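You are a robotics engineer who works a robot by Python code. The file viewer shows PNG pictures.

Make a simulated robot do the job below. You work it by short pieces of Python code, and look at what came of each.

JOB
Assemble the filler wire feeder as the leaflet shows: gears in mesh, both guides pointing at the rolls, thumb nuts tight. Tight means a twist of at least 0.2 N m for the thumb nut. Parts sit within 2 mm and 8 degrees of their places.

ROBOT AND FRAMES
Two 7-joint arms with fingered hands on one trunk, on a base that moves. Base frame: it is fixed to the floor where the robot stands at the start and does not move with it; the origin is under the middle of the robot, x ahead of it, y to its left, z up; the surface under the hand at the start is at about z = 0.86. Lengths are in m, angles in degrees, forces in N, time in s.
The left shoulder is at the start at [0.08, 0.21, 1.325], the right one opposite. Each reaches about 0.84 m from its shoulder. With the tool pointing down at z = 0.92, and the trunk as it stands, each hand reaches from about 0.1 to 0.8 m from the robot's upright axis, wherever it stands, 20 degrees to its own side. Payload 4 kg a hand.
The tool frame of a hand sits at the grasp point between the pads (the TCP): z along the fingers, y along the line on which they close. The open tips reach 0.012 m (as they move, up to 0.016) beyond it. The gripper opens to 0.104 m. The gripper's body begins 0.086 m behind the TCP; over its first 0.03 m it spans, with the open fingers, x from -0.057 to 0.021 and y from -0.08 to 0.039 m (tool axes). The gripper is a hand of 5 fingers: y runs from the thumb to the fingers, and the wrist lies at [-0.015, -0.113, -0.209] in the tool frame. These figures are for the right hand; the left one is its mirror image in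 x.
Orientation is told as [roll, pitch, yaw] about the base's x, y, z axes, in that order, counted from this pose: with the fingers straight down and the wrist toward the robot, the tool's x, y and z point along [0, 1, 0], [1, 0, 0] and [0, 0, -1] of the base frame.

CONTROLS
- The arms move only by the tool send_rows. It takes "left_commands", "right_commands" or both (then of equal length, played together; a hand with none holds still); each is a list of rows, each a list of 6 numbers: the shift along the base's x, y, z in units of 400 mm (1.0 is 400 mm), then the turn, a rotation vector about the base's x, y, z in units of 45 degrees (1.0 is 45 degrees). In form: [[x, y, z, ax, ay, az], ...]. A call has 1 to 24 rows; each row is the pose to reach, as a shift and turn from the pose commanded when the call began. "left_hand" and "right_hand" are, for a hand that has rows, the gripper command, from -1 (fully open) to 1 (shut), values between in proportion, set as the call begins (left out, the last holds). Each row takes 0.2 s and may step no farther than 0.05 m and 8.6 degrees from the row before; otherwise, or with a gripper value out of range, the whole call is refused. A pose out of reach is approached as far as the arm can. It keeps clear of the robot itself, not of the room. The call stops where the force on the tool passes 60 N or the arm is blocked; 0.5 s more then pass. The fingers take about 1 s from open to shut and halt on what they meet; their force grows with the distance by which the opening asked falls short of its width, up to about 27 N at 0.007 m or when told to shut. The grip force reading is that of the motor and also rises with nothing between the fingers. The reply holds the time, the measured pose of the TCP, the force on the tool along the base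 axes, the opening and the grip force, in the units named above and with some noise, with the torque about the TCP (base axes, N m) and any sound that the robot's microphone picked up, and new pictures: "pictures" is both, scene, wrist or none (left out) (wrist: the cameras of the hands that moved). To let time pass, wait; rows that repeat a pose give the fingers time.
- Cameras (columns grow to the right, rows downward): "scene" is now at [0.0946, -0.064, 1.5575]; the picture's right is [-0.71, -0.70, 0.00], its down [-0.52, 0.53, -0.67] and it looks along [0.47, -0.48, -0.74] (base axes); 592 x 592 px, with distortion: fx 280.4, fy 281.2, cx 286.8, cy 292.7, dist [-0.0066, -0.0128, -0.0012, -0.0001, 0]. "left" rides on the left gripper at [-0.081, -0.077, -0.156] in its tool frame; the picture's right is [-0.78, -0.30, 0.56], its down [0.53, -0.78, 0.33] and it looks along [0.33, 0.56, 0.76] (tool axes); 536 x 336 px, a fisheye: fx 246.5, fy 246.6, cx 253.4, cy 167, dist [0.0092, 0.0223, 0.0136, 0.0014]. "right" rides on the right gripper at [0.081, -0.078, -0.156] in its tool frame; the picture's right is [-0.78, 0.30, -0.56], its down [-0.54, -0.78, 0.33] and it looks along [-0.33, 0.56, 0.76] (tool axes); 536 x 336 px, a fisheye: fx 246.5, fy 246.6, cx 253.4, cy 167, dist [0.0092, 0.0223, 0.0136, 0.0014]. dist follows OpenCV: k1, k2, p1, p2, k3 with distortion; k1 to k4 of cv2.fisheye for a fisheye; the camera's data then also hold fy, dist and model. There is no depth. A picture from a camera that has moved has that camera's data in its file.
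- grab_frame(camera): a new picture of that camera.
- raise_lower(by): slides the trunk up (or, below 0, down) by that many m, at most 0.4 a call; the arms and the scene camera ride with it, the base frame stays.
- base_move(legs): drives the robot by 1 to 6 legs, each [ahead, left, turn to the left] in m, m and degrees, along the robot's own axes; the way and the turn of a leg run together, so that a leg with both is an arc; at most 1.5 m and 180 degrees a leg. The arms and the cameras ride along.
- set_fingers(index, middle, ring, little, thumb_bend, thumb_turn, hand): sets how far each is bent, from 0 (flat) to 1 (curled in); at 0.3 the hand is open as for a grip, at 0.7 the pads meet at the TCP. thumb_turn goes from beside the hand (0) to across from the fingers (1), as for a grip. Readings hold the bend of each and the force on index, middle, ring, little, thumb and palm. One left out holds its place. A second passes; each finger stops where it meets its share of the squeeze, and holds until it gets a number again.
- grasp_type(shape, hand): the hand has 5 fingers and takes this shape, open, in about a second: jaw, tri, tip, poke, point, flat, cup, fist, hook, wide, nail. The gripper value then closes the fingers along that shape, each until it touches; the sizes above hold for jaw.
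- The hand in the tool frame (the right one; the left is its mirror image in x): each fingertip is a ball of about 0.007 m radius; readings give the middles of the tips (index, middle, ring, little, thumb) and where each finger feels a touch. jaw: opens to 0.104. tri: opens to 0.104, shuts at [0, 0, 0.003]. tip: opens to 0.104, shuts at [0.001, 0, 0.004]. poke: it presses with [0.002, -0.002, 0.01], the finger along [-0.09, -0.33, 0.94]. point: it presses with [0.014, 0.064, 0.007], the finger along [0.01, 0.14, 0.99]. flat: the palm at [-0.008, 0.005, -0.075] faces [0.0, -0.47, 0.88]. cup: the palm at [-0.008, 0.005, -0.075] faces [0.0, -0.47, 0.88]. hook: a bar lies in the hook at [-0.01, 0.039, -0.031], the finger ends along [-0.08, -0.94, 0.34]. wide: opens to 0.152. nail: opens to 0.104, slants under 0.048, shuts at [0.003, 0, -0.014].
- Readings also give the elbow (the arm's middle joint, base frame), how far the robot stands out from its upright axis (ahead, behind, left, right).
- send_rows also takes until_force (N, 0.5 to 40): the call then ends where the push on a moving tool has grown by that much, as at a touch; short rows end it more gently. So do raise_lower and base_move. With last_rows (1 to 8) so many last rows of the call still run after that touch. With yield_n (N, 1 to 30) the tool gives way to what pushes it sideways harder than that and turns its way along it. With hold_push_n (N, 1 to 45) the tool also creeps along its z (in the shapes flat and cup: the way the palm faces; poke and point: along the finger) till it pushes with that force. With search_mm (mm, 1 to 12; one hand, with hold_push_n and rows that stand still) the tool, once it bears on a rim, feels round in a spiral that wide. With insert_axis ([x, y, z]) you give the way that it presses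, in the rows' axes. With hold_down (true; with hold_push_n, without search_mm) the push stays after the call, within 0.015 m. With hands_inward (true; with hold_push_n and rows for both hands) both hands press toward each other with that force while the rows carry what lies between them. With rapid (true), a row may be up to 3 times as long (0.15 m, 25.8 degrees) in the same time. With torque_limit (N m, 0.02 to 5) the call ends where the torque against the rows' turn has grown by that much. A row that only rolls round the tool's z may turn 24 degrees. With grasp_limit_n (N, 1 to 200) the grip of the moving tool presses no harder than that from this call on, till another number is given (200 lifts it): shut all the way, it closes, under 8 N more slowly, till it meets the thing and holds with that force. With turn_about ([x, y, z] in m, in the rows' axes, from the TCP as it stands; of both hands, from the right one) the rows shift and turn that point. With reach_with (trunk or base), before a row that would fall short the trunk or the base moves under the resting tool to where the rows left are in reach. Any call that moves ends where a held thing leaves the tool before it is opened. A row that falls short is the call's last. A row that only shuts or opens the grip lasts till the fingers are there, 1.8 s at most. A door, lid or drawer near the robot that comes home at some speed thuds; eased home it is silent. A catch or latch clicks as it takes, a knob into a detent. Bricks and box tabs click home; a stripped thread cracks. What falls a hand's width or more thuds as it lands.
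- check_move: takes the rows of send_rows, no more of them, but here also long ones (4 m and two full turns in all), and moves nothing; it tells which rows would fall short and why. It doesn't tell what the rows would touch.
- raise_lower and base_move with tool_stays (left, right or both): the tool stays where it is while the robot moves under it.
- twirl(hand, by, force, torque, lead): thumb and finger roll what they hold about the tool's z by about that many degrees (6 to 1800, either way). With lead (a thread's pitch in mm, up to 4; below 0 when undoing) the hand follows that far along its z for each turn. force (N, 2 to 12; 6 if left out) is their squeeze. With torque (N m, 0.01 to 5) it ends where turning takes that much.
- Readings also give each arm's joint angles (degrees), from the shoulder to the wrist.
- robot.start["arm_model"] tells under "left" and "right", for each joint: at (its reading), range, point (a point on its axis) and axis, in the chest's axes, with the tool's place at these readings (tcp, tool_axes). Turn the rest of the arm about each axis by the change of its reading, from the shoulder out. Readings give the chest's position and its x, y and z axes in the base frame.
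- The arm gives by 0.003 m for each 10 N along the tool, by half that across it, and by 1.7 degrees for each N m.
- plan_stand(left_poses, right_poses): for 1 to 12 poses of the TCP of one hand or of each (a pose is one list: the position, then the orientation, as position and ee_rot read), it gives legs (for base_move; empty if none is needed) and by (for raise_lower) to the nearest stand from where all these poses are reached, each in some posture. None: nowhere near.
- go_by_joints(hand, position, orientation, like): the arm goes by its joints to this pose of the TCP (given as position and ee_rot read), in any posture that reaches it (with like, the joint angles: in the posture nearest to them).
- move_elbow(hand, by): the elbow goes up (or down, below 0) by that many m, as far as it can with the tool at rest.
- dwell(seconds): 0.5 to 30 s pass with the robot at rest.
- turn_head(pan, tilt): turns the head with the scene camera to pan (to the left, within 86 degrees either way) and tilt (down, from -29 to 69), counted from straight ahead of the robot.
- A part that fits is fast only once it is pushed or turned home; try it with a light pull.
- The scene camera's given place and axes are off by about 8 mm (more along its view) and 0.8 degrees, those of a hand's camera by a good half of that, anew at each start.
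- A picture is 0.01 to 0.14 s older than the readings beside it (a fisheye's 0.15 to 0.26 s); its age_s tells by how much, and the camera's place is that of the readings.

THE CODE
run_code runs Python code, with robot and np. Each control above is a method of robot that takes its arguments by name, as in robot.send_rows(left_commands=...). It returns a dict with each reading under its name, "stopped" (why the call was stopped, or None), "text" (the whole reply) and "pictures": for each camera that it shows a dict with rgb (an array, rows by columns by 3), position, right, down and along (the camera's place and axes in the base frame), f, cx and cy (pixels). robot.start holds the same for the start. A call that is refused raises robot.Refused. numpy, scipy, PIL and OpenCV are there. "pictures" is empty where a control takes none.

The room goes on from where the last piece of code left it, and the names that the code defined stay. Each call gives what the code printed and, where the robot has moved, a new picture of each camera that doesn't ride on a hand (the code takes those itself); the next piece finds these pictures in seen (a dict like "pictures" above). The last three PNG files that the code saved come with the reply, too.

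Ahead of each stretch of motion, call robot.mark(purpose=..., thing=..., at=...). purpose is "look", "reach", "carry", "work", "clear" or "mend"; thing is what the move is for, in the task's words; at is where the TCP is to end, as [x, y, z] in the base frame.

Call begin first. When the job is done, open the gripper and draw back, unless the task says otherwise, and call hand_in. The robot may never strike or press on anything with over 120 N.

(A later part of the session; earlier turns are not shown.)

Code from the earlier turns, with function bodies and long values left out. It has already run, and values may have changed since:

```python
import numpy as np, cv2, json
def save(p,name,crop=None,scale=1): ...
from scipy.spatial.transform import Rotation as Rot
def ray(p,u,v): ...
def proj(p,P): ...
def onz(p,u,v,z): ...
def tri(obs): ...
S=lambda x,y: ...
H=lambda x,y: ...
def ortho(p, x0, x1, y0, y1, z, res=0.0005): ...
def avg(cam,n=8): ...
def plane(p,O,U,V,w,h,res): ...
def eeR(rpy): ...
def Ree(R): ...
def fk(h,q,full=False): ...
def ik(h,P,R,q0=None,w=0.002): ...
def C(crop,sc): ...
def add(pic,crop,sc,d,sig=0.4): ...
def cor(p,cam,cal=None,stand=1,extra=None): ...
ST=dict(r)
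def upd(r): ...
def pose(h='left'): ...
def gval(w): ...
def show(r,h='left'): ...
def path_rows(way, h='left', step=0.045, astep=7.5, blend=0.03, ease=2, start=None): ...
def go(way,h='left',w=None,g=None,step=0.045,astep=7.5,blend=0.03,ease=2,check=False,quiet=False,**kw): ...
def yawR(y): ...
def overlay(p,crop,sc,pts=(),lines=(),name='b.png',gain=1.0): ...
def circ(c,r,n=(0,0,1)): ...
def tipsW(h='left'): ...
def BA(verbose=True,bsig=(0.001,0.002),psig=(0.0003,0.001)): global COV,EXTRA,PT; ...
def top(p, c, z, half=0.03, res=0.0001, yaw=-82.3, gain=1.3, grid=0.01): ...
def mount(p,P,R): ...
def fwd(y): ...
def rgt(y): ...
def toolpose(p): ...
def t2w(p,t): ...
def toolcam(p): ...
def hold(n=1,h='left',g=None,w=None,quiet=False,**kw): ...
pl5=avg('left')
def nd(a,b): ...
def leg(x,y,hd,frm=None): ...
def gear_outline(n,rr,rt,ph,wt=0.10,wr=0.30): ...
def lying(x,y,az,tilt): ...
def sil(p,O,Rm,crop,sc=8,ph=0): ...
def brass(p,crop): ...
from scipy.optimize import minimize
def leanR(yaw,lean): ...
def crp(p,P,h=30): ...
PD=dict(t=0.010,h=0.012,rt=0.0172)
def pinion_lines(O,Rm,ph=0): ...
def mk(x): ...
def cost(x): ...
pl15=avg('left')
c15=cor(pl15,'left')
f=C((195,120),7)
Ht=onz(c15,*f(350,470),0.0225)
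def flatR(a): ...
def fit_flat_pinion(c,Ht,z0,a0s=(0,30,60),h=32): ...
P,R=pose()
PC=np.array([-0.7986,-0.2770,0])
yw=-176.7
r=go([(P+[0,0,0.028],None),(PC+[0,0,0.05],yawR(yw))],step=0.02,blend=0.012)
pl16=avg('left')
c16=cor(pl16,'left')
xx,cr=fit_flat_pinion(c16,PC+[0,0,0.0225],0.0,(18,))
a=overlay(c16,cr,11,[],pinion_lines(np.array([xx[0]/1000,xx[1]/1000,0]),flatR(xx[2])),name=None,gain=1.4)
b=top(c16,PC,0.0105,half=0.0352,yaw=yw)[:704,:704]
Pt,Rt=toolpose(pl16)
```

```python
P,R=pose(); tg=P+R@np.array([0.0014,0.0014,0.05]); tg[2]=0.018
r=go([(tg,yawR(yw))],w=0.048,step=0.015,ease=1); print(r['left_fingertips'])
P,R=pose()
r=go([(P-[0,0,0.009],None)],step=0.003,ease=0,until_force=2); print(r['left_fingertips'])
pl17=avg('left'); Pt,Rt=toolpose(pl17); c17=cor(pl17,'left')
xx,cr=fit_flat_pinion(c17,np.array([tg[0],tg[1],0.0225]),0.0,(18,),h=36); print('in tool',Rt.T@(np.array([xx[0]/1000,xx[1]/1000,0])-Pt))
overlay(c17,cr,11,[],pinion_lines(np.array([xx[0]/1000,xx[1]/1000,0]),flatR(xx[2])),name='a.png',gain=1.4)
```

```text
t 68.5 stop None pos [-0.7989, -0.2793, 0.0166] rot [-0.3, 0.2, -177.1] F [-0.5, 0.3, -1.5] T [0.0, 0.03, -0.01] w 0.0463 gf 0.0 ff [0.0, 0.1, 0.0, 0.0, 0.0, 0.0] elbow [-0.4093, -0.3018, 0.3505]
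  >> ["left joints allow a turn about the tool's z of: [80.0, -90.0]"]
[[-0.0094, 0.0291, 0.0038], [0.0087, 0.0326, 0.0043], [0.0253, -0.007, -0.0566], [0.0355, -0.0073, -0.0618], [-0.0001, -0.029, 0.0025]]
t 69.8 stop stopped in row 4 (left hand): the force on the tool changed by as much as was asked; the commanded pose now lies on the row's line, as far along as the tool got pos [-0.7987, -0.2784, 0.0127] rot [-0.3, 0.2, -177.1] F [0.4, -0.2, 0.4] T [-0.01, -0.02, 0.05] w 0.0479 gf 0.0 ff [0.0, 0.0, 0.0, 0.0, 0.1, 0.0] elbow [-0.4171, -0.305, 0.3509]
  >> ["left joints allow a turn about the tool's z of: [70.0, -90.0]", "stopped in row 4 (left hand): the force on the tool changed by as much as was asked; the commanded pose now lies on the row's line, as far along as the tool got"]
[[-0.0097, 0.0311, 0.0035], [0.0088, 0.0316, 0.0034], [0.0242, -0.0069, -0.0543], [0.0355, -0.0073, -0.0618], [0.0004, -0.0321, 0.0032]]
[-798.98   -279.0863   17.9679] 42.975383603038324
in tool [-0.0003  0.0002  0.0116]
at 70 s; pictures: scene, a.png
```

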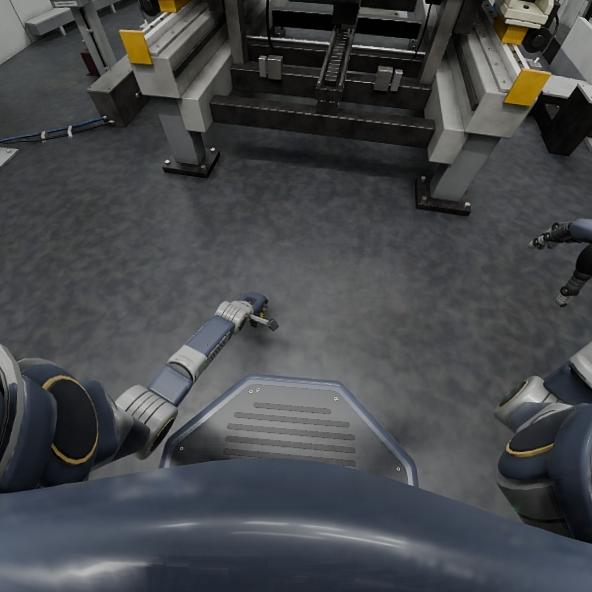

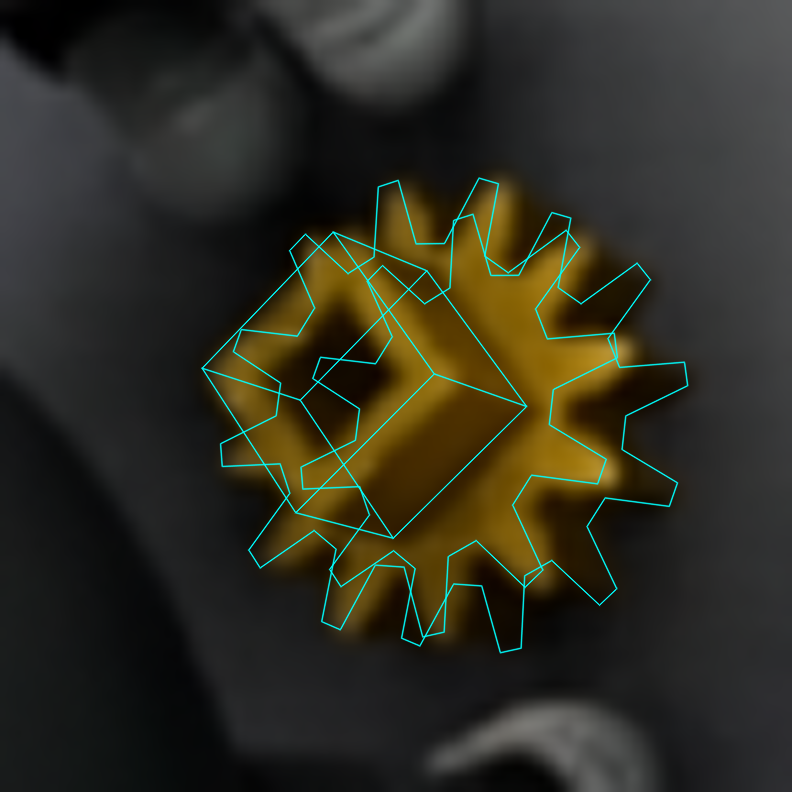

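```python
r=hold(n=2,hold_push_n=2.5)
r=hold(g=1,grasp_limit_n=9); print(r['left_fingertips'])
pl18=avg('left')
P,R=pose()
r=go([(P+[0,0,0.016],None)],step=0.008,ease=0); print(r['left_fingertips'])
pl19=avg('left')
save(np.hstack([overlay(cor(p,'left'),(230,165,310,245),8,name=None,gain=1.5) for p in (pl18,pl19)]),'a.png')
```

```text
t 70.5 stop None pos [-0.7989, -0.2786, 0.0123] rot [-0.3, -0.1, -177.0] F [0.7, 1.5, 2.6] T [0.01, 0.03, -0.03] w 0.0478 gf 0.1 ff [1.6, 0.6, 0.0, 0.0, 0.2, 0.0] elbow [-0.4171, -0.305, 0.3509]
  >> ['left_mean force: [-0.01, 0.41, 1.63]', 'left_touch: [[-0.0127, 0.0313, 0.0119], [0.0133, 0.0302, 0.0121], -, -, -]', 'right_mean force: [0.07, -0.3, -0.29]', "left joints allow a turn about the tool's z of: [70.0, -90.0]"]
t 71.3 stop None pos [-0.8011, -0.2796, 0.011] rot [-0.3, -0.3, -177.0] F [-2.0, 0.2, 3.4] T [0.03, 0.14, 0.04] w 0.035 gf 0.1 ff [3.5, 0.1, 0.1, 0.0, 0.3, 0.0] elbow [-0.4171, -0.305, 0.3509]
  >> ['left_mean force: [-0.81, -0.01, 2.91]', 'left_touch: [[-0.0108, 0.0267, 0.0115], -, -, -, [-0.0004, -0.0244, 0.0077]]', 'right_mean force: [-0.09, 0.26, -0.15]', "left joints allow a turn about the tool's z of: [70.0, -90.0]"]
[[-0.0083, 0.0259, 0.005], [0.0091, 0.022, 0.004], [0.0242, -0.0069, -0.0543], [0.0355, -0.0073, -0.0618], [-0.0003, -0.0249, 0.003]]
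t 72.4 stop None pos [-0.7985, -0.2792, 0.0265] rot [-0.1, 0.0, -177.1] F [-0.9, 0.3, 0.3] T [-0.01, -0.01, 0.02] w 0.0198 gf 8.6 ff [1.6, 1.5, 0.0, 0.0, 2.8, 0.0] elbow [-0.4022, -0.2967, 0.3497]
  >> ['left_touch: [[-0.0076, 0.0085, 0.0043], [0.0078, 0.0068, 0.0037], -, -, [0.0004, -0.007, 0.0034]]', "left joints allow a turn about the tool's z of: [80.0, -100.0]"]
[[-0.0072, 0.0148, 0.0024], [0.0094, 0.0134, 0.0018], [0.0248, -0.0061, -0.0599], [0.0362, -0.0073, -0.0669], [-0.0014, -0.012, 0.0008]]
at 72 s; pictures: scene, a.png
```

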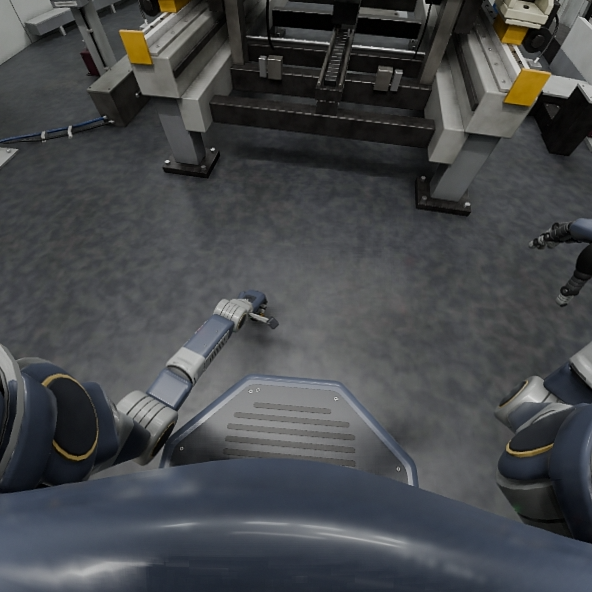

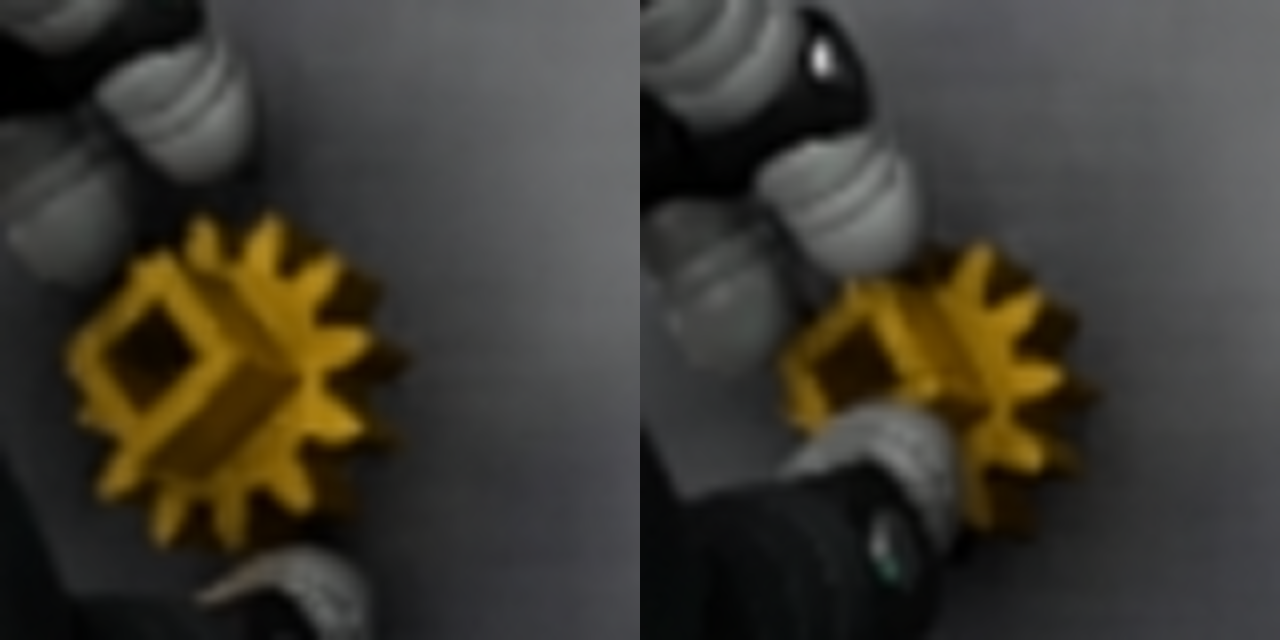

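```python
P,R=pose()
r=go([(P-[0,0,0.003],None)],step=0.003,ease=0)
r=hold(w=0.048); print(r['left_fingertips'])
pl20=avg('left'); c20=cor(pl20,'left'); Pt,Rt=toolpose(pl20)
xx,cr=fit_flat_pinion(c20,np.array([tg[0],tg[1],0.0225]),0.0,(3,18),h=36); print('in tool',Rt.T@(np.array([xx[0]/1000,xx[1]/1000,0])-Pt))
a=overlay(c20,cr,9,[],pinion_lines(np.array([xx[0]/1000,xx[1]/1000,0]),flatR(xx[2])),name=None,gain=1.5)
b=top(c20,[xx[0]/1000,xx[1]/1000],0.0107,half=0.0324,yaw=-177,gain=1.6)[:648,:648]
save(np.hstack([a,b]),'a.png')
```

```text
t 73.3 stop None pos [-0.7999, -0.2793, 0.026] rot [-0.1, -0.2, -177.1] F [0.2, 1.6, 5.5] T [0.02, -0.03, -0.02] w 0.018 gf 9.0 ff [2.7, 2.7, 0.0, 0.0, 6.5, 0.0] elbow [-0.4082, -0.2998, 0.3486]
  >> ['left_touch: [[-0.0073, 0.0087, 0.0037], [0.0076, 0.007, 0.0047], -, -, [0.0006, -0.0073, 0.0043]]', "left joints allow a turn about the tool's z of: [80.0, -100.0]"]
t 75.8 stop None pos [-0.7993, -0.2786, 0.0266] rot [-0.1, 0.0, -177.1] F [0.3, 0.3, -0.8] T [-0.02, -0.01, 0.01] w 0.0476 gf 0.2 ff [0.0, 0.0, 0.0, 0.1, 0.0, 0.0] elbow [-0.4066, -0.3005, 0.3488]
  >> ['left_mean force: [0.31, 0.09, 1.01]', 'right_mean force: [0.16, -0.01, 0.08]', "left joints allow a turn about the tool's z of: [80.0, -100.0]"]
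[[-0.0092, 0.0307, 0.0044], [0.0094, 0.0311, 0.003], [0.0249, -0.0067, -0.0555], [0.036, -0.0083, -0.0621], [-0.0001, -0.0321, 0.0036]]
[-800.3205 -279.1139   10.5459] 35.626335571183034
[-800.2958 -279.0624   10.5239] 35.51671323569898
in tool [0.0008 0.0005 0.0265]
at 76 s; pictures: scene, a.png
```

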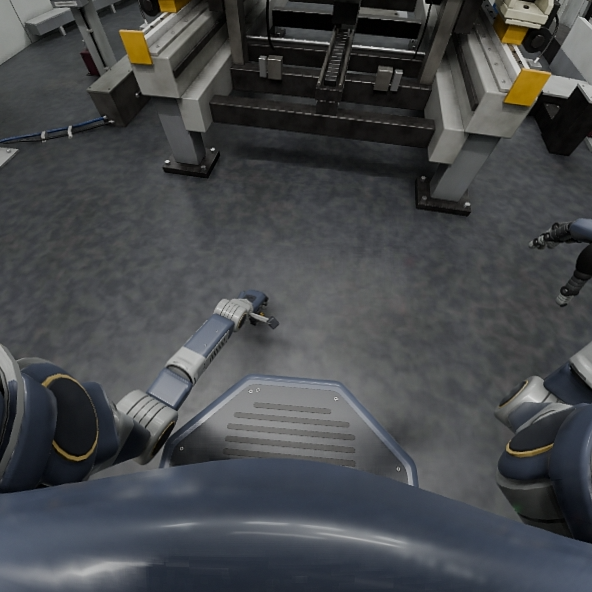

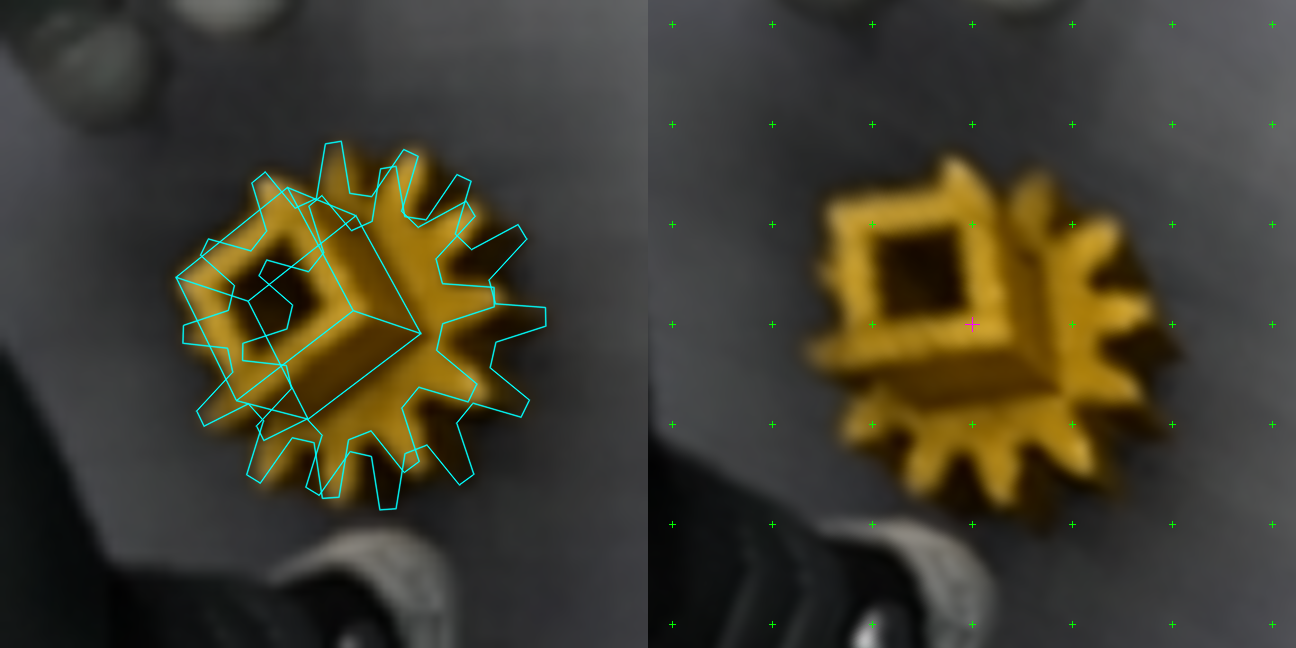

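```python
P,R=pose(); tg=P+R@np.array([0.0008,0.0008,0]); tg[2]=0.0130
r=go([(tg,yawR(175.5))],step=0.007,ease=0)
r=hold(n=2,g=1,grasp_limit_n=9); print(r['left_fingertips'])
pl21=avg('left'); overlay(cor(pl21,'left'),(225,160,315,250),10,name='a.png',gain=1.5)
```

```text
t 76.7 stop None pos [-0.8011, -0.2803, 0.0118] rot [0.1, -0.1, 175.6] F [0.2, 1.4, 6.8] T [0.02, -0.11, 0.05] w 0.0481 gf 0.0 ff [0.1, 1.2, 0.0, 0.1, 5.3, 0.0] elbow [-0.4209, -0.3179, 0.3557]
  >> ['left_touch: [-, [0.0117, 0.0281, 0.0122], -, -, [-0.0052, -0.0364, 0.0118]]', "left joints allow a turn about the tool's z of: [60.0, -100.0]"]
t 77.6 stop None pos [-0.8009, -0.2806, 0.0119] rot [0.0, 0.2, 175.5] F [-0.5, 0.0, 6.2] T [-0.01, -0.15, 0.02] w 0.0372 gf 0.1 ff [0.3, 0.7, 0.0, 0.0, 5.2, 0.0] elbow [-0.4174, -0.3185, 0.3546]
  >> ['left_mean force: [0.97, 1.17, 6.49]', 'left_touch: [-, [0.0128, 0.0198, 0.0125], -, -, [-0.0054, -0.0358, 0.0117]]', 'right_mean force: [-0.07, 0.06, -0.25]', "left joints allow a turn about the tool's z of: [60.0, -100.0]"]
[[-0.0082, 0.0214, 0.0048], [0.0087, 0.0214, 0.0041], [0.0253, -0.0068, -0.0564], [0.036, -0.0083, -0.0621], [-0.0002, -0.0317, 0.0039]]
at 78 s; pictures: scene, a.png
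```

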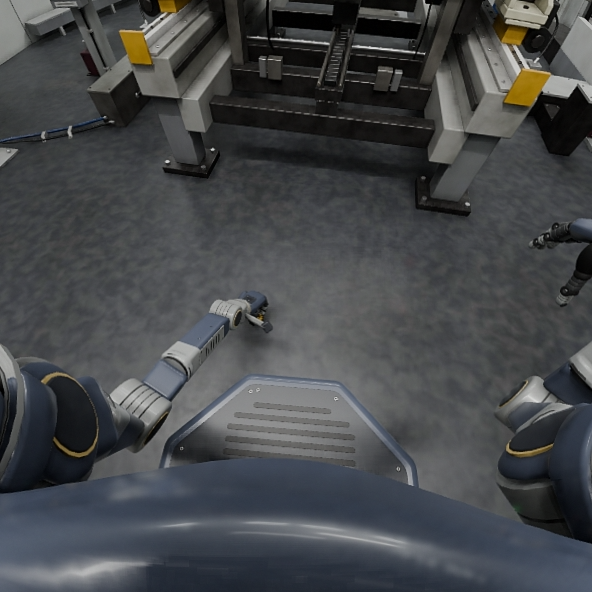

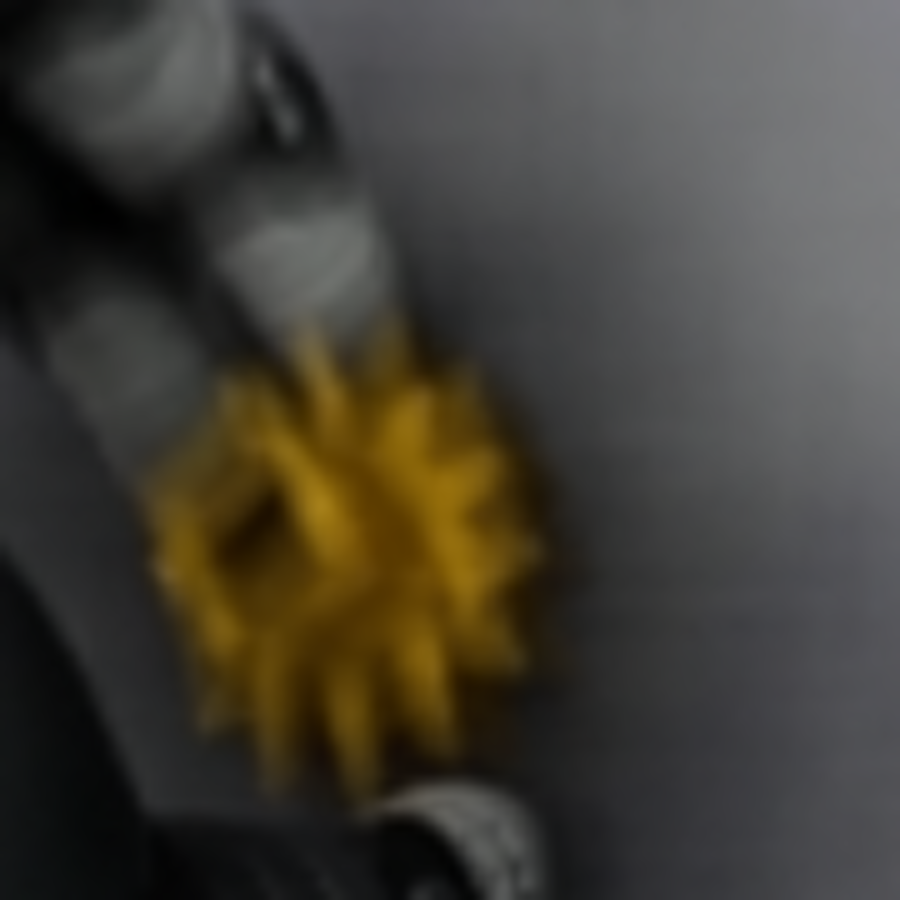

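```python
r=upd(robot.send_rows(left_commands=[[0,0,0.002/0.4,0,0,0]]*3)); show(r); print(r['left_fingertips'])
pl21=avg('left'); overlay(cor(pl21,'left'),(225,160,315,250),10,name='a.png',gain=1.5)
```

```text
t 79.5 stop None pos [-0.8016, -0.2811, 0.0116] rot [0.0, 0.0, 175.5] F [-1.2, -0.8, 3.4] T [0.0, 0.04, 0.01] w 0.0201 gf 9.0 ff [5.5, 7.3, 0.0, 0.0, 10.9, 0.0] elbow [-0.4183, -0.3179, 0.3527]
  >> ['left_mean force: [-1.3, -0.59, 2.38]', 'left_touch: [[-0.0073, 0.007, 0.0044], [0.0086, 0.0058, 0.0065], -, -, [-0.0004, -0.0259, 0.0043]]', 'right_mean force: [0.2, -0.11, 0.1]', "left joints allow a turn about the tool's z of: [70.0, -100.0]"]
[[-0.0089, 0.0121, 0.0043], [0.0075, 0.0086, 0.0039], [0.0248, -0.0082, -0.0606], [0.0368, -0.0084, -0.0673], [0.0005, -0.03, 0.0029]]
at 80 s; pictures: scene, a.png
```

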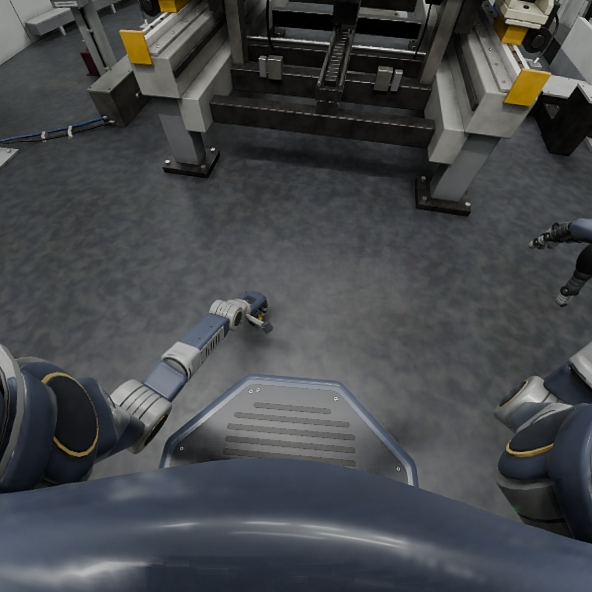

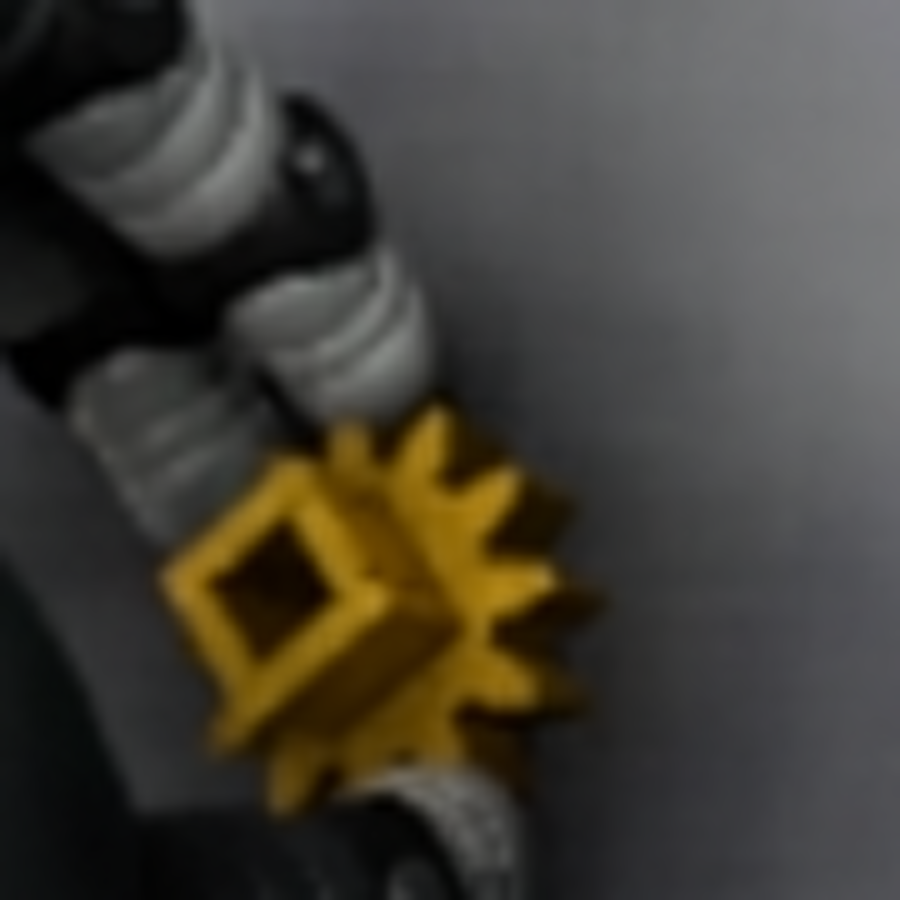

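```python
P,R=pose()
r=go([(P+[0,0,0.016],None)],step=0.008,ease=0); print(r['left_fingertips'])
pl22=avg('left')
r=upd(robot.dwell(seconds=3)); show(r); print(r['left_fingertips'])
pl23=avg('left')
save(np.hstack([overlay(cor(p,'left'),(235,180,295,250),8,name=None,gain=1.5) for p in (pl21,pl22,pl23)]),'a.png')
```

```text
t 80.6 stop None pos [-0.7995, -0.2803, 0.0264] rot [0.0, 0.1, 175.5] F [-0.5, -0.8, -0.1] T [0.01, 0.01, 0.01] w 0.0198 gf 9.0 ff [5.3, 5.6, 0.0, 0.0, 10.8, 0.0] elbow [-0.4103, -0.3114, 0.3515]
  >> ['left_touch: [[-0.0063, 0.0076, 0.0039], [0.0066, 0.0056, 0.0042], -, -, [0.0007, -0.0258, 0.004]]', "left joints allow a turn about the tool's z of: [70.0, -110.0]"]
[[-0.0089, 0.0121, 0.0043], [0.0075, 0.0086, 0.0039], [0.0251, -0.0049, -0.0643], [0.0362, -0.0048, -0.0701], [0.0005, -0.03, 0.0029]]
t 83.6 stop None pos [-0.7997, -0.2803, 0.0263] rot [-0.1, 0.1, 175.5] F [-0.1, -0.2, -0.5] T [0.01, 0.02, 0.0] w 0.0199 gf 9.5 ff [5.9, 5.3, 0.0, 0.0, 11.3, 0.1] elbow [-0.4103, -0.3114, 0.3515]
  >> ['left_mean force: [0.09, 0.0, -0.71]', 'left_touch: [[-0.0068, 0.0068, 0.0044], [0.0085, 0.0044, 0.0032], -, -, [-0.0002, -0.0259, 0.0039]]', 'right_mean force: [0.03, 0.01, -0.03]']
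[[-0.0089, 0.0121, 0.0043], [0.0096, 0.0099, 0.0047], [0.0251, -0.0049, -0.0643], [0.0362, -0.0048, -0.0701], [-0.0011, -0.0301, 0.0034]]
at 84 s; pictures: scene, a.png
```

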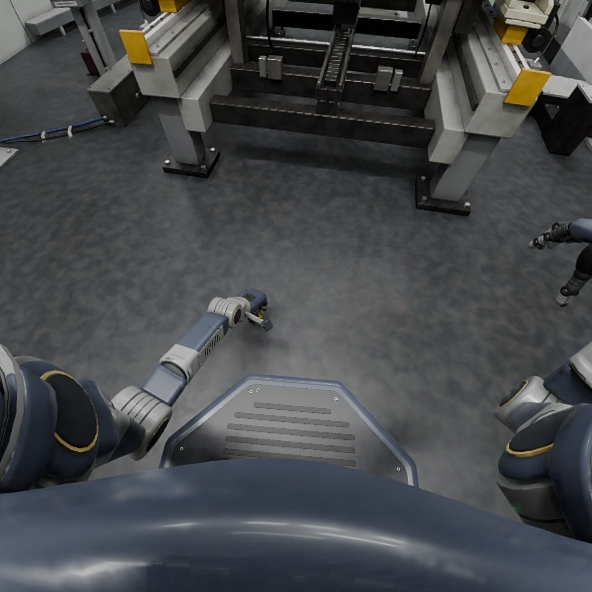

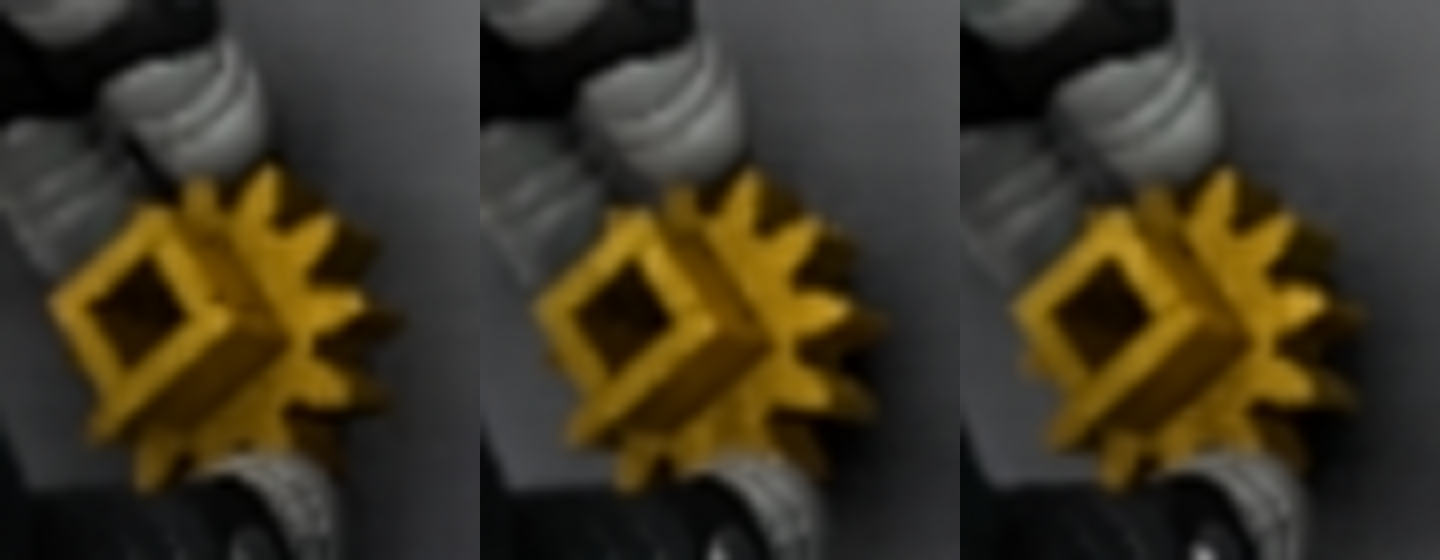

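```python
robot.mark(purpose='carry',thing='brass pinion',at=[0.222,-0.435,0.912])
hd=ST['robot x, y, heading'][2]; B0=np.array([*ST['robot x, y, heading'][:2],0])
r=go([(B0+0.46*fwd(hd)-0.02*rgt(hd)+[0,0,0.37],yawR(hd-15))],step=0.035,ease=3)
if r['stopped'] is None:
    r=upd(robot.raise_lower(by=0.32)); r=upd(robot.raise_lower(by=0.31)); show(r); print(r['trunk travel left (down, up)'])
pl24=avg('left')
save(np.hstack([overlay(cor(p,'left'),(235,180,295,250),8,name=None,gain=1.5) for p in (pl23,pl24)]),'a.png')
```

```text
t 86.8 stop None pos [-0.7968, -0.167, 0.3701] rot [-0.2, 0.1, -179.8] F [0.5, 1.3, -0.7] T [-0.02, -0.01, 0.0] w 0.0178 gf 9.4 ff [6.5, 4.9, 0.0, 0.0, 11.3, 0.0] elbow [-0.5129, -0.3366, 0.3889]
  >> ['left_touch: [[-0.0071, 0.0074, 0.0053], [0.0076, 0.0057, 0.0051], -, -, [0.0, -0.0262, 0.0051]]', "left joints allow a turn about the tool's z of: [210.0, -40.0]"]
t 95.5 stop None pos [-0.7975, -0.1675, 0.999] rot [-0.1, 0.2, -179.8] F [-0.6, -0.4, -1.1] T [-0.02, -0.02, -0.03] w 0.0184 gf 8.8 ff [6.9, 4.6, 0.1, 0.1, 11.7, 0.0] elbow [-0.5132, -0.3394, 1.0195]
  >> ['left_touch: [[-0.0062, 0.0075, 0.0037], [0.0077, 0.0055, 0.005], -, -, [0.0005, -0.0243, 0.0048]]']
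[-0.649, 0.191]
at 96 s; pictures: scene, a.png
```

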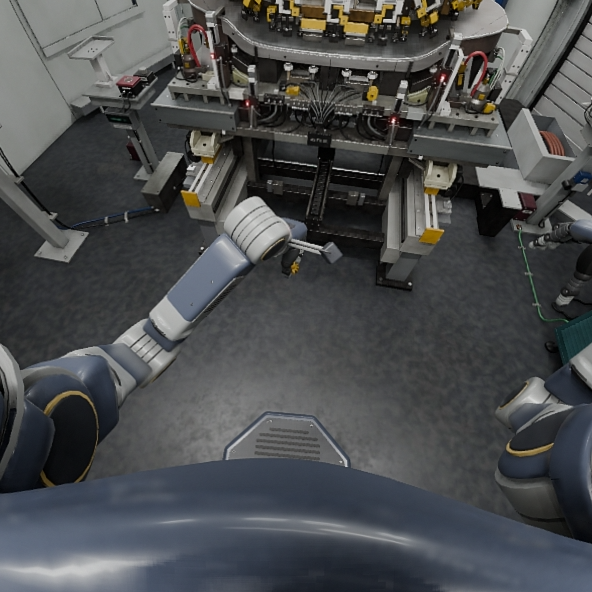

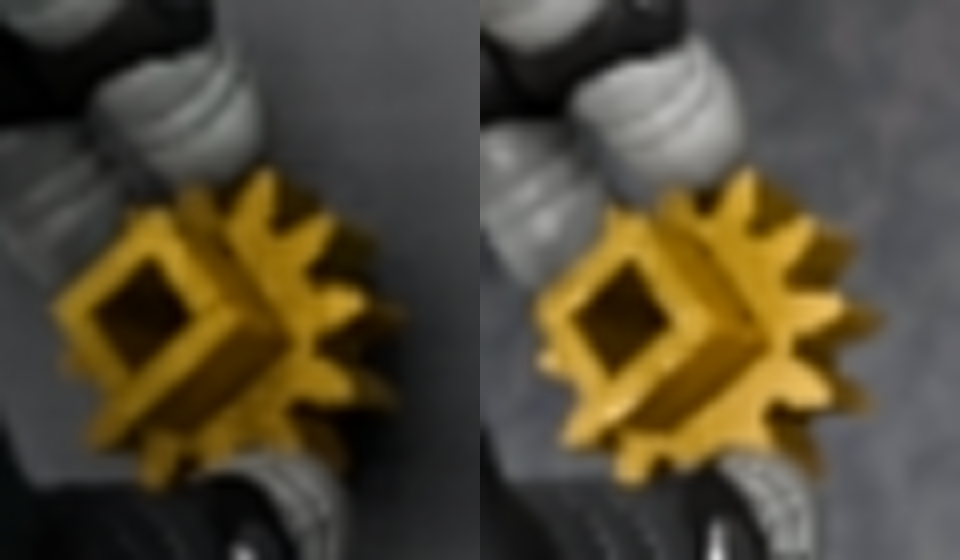

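```python
l1=leg(-0.05,0.085,-128); l2=leg(0.238,0.035,-82,frm=[-0.05,0.085,-128]); print(l1,l2)
r=upd(robot.base_move(legs=[l1,l2])); show(r); print(r['robot x, y, heading'])
r=upd(robot.turn_head(pan=8,tilt=48))
pl25=avg('left'); ps25=avg('scene'); pr25=avg('right'); c25=cor(pl25,'left')
overlay(c25,(200,40,460,270),5,[PT[k] for k in ['shaft','FL','FR','BL','BR','IN','OUT','lIN','lOUT','cFR','cBR','cFL','cBL','gb1','gb2','gb3','gb4']],name='a.png',gain=1.2)
```

```text
[-0.325, 0.0755, 37.0] [-0.027, 0.2991, 46.0]
t 100.3 stop None pos [0.318, -0.4194, 0.9998] rot [0.0, -0.1, -96.7] F [-0.5, -0.7, -1.8] T [0.0, 0.04, -0.01] w 0.0185 gf 9.0 ff [6.7, 5.0, 0.0, 0.0, 11.0, 0.0] elbow [0.5222, -0.1552, 1.0181]
  >> ['left_touch: [[-0.0071, 0.0079, 0.0045], [0.0071, 0.006, 0.005], -, -, [-0.0001, -0.0247, 0.0036]]']
[0.2313, 0.0342, -81.9]
at 101 s; pictures: scene, a.png
```

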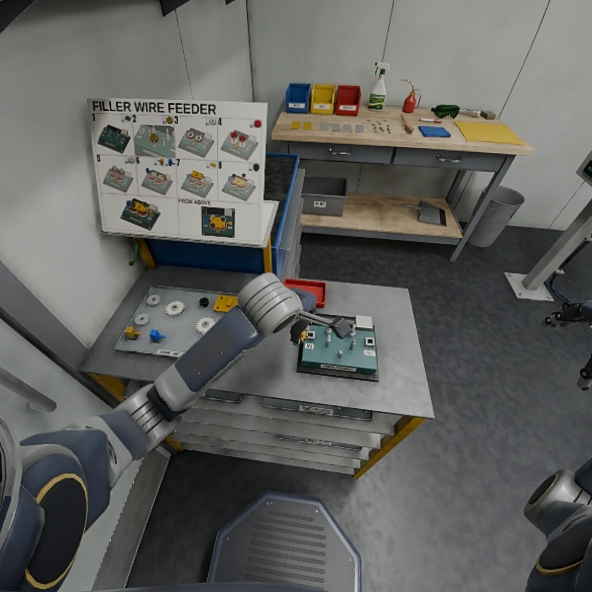

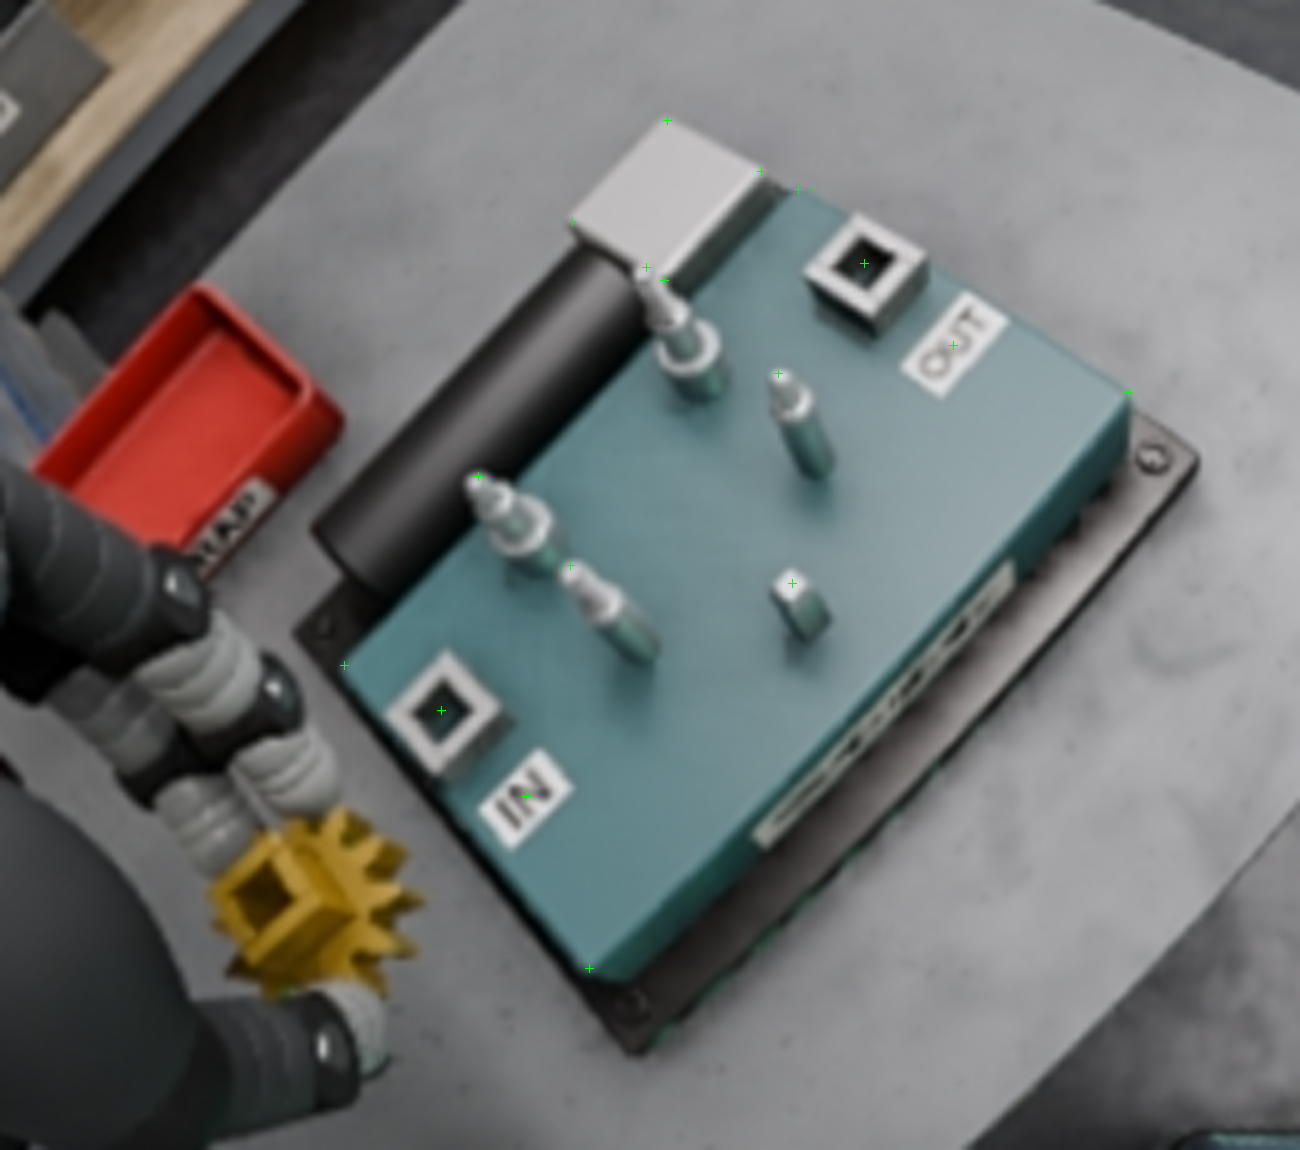

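```python
c5=cor(pl5,'left')
ims=[]
for c in (c25,c5):
    ims.append(np.hstack([overlay(c,crp(c,PT[k]-[0,0,dz],25),9,[PT[k]],name=None,gain=1.15) for k,dz in (('shaft',0.01),('FL',0.02),('FR',0.017))]))
save(np.vstack(ims),'a.png')
print([[crp(c,PT[k]-[0,0,dz],25) for k,dz in (('shaft',0.01),('FL',0.02),('FR',0.017))] for c in (c25,c5)])
save(np.hstack([top(c,PT['shaft'],z,half=0.02,res=0.0001,gain=1.15,grid=0.005) for c in (c25,c5) for z in (PT['shaft'][2],0.8996)]),'b.png')
tc=toolcam(pl25)
# pinion in the tool frame: its flat face was on the floor at the grip
def fit_tool_pinion(p,x0,z,cr=(238,185,295,245)):
    tc=toolcam(p); m=brass(p,cr)
    def mkp(x): return np.array([x[0]/1000,x[1]/1000,z]),Rot.from_euler('z',x[2],degrees=True).as_matrix()@np.diag([1,-1,-1.])
    x0=np.array(x0,float)
    o=minimize(lambda x:((sil(tc,*mkp(x),cr)-m)**2).sum(),x0,method='Nelder-Mead',options=dict(initial_simplex=np.vstack([x0,x0+np.diag([1.5,1.5,6])]),maxfev=200,xatol=0.03,fatol=0.02))
    return o.x,mkp(o.x)
PD['t']=0.0105
xx,(O,Rm)=fit_tool_pinion(pl25,[0,-9,-15],0.0118); print(xx)
overlay(tc,(235,180,295,250),12,[],pinion_lines(O,Rm),name='c.png',gain=1.2)
```

```text
[[(334, 134, 384, 184), (295, 134, 345, 184), (333, 97, 383, 147)], [(367, 130, 417, 180), (325, 121, 375, 171), (374, 89, 424, 139)]]
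[ -1.2687  -8.6938 -12.0053]
at 101 s; pictures: a.png, b.png, c.png
```

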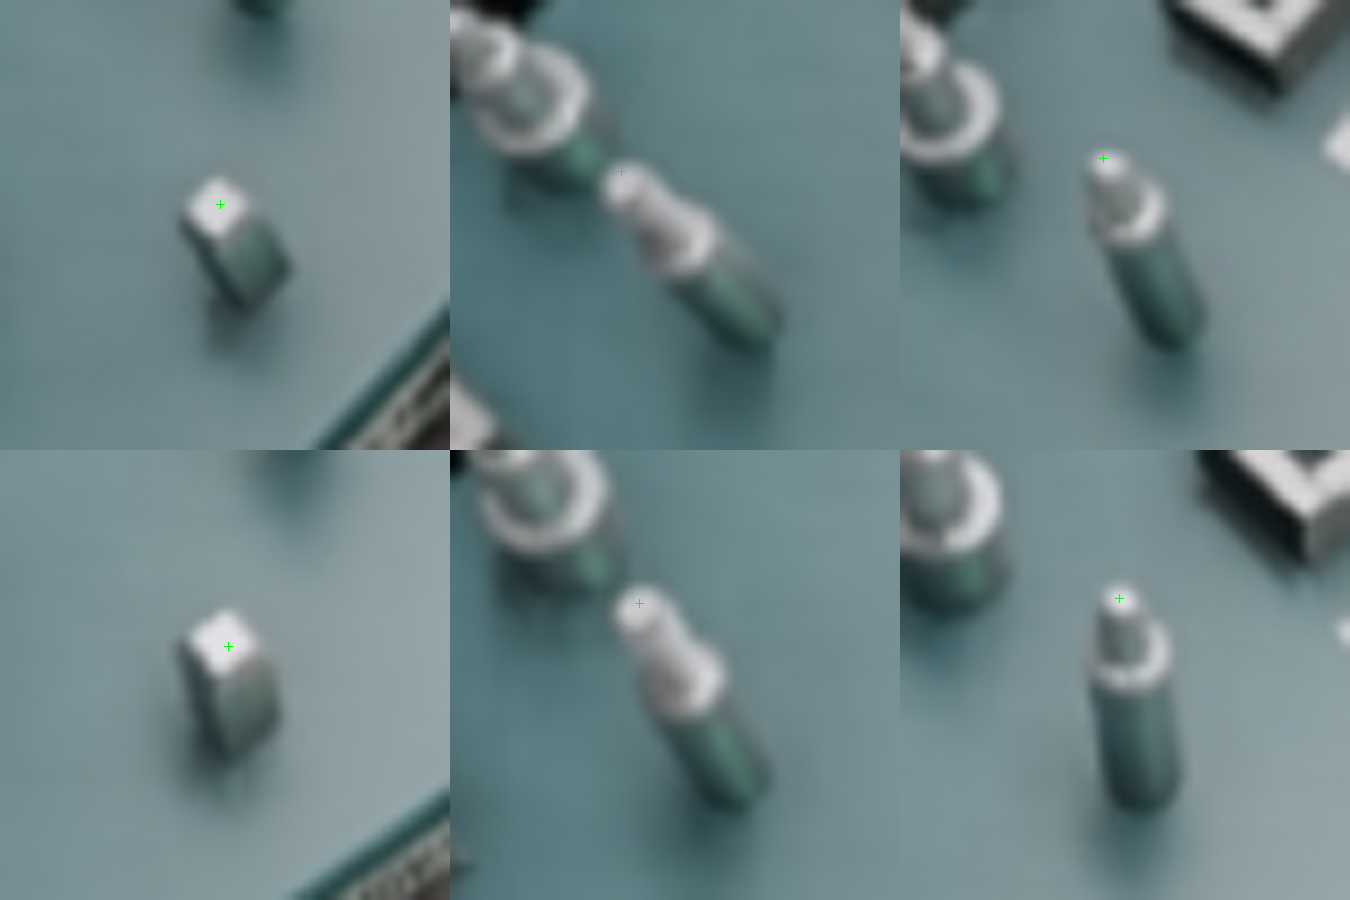

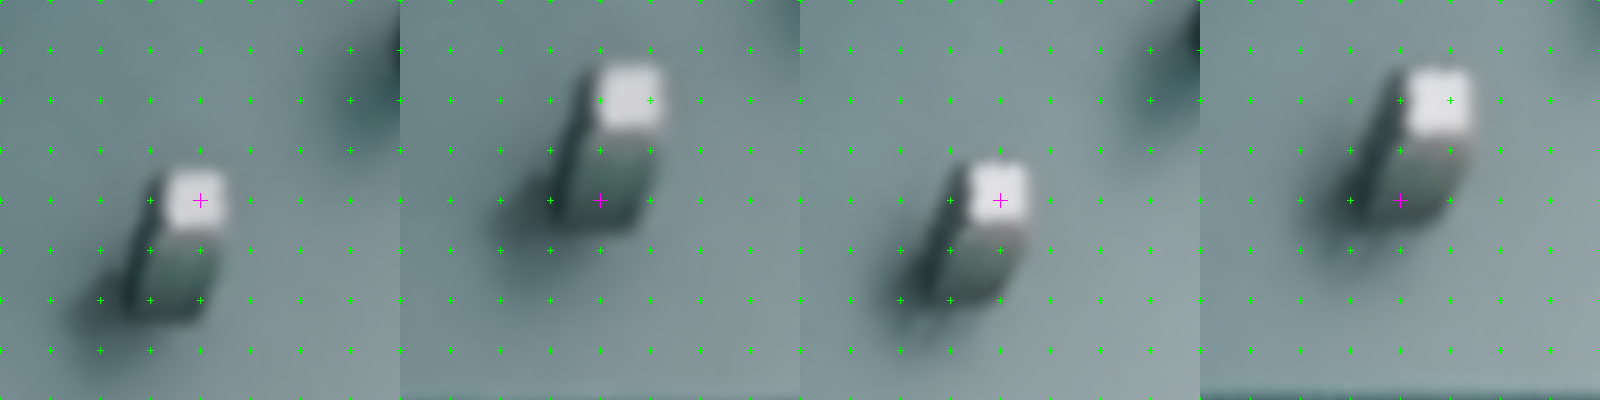

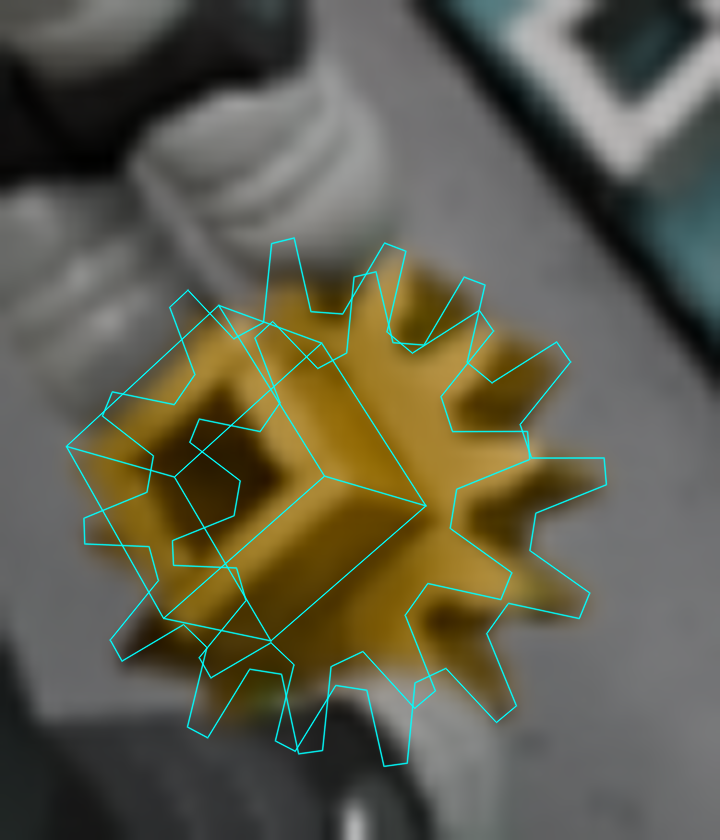

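```python
FY=-82.2
off=np.array([-0.0012,-0.0089,0.0118]); Rh=yawR(FY-12.0)
r=go([(PT['shaft']+[0,0,0.036]-Rh@off,Rh)],step=0.03)
pl26=avg('left'); c26=cor(pl26,'left'); Pt,Rt=toolpose(pl26); print(Pt,Ree(Rt))
overlay(c26,(190,60,430,290),5,[PT[k] for k in ['shaft','FL','FR','BL','BR','IN','OUT','lIN','lOUT','cFR','cBR','cFL','cBL','gb1','gb2','gb3','gb4']],name='a.png',gain=1.2)
O=Pt+Rt@off
save(np.hstack([top(c26,O,O[2]+z,half=0.025,yaw=FY,gain=1.2,grid=0.005) for z in (0,0.0105,0.0225)]),'b.png')
```

```text
t 103.7 stop None pos [0.2223, -0.4433, 0.9713] rot [0.1, -0.3, -94.4] F [-0.3, 0.4, -1.2] T [-0.03, -0.03, 0.01] w 0.0185 gf 8.8 ff [6.9, 5.2, 0.0, 0.0, 11.0, 0.2] elbow [0.4771, -0.198, 1.0381]
  >> ['left_touch: [[-0.006, 0.0082, 0.0043], [0.0062, 0.006, 0.0056], -, -, [-0.0003, -0.0255, 0.0041]]', "left joints allow a turn about the tool's z of: [170.0, -50.0]"]
[ 0.2221 -0.4427  0.9714] [  0.0666  -0.2228 -94.4024]
at 104 s; pictures: scene, a.png, b.png
```

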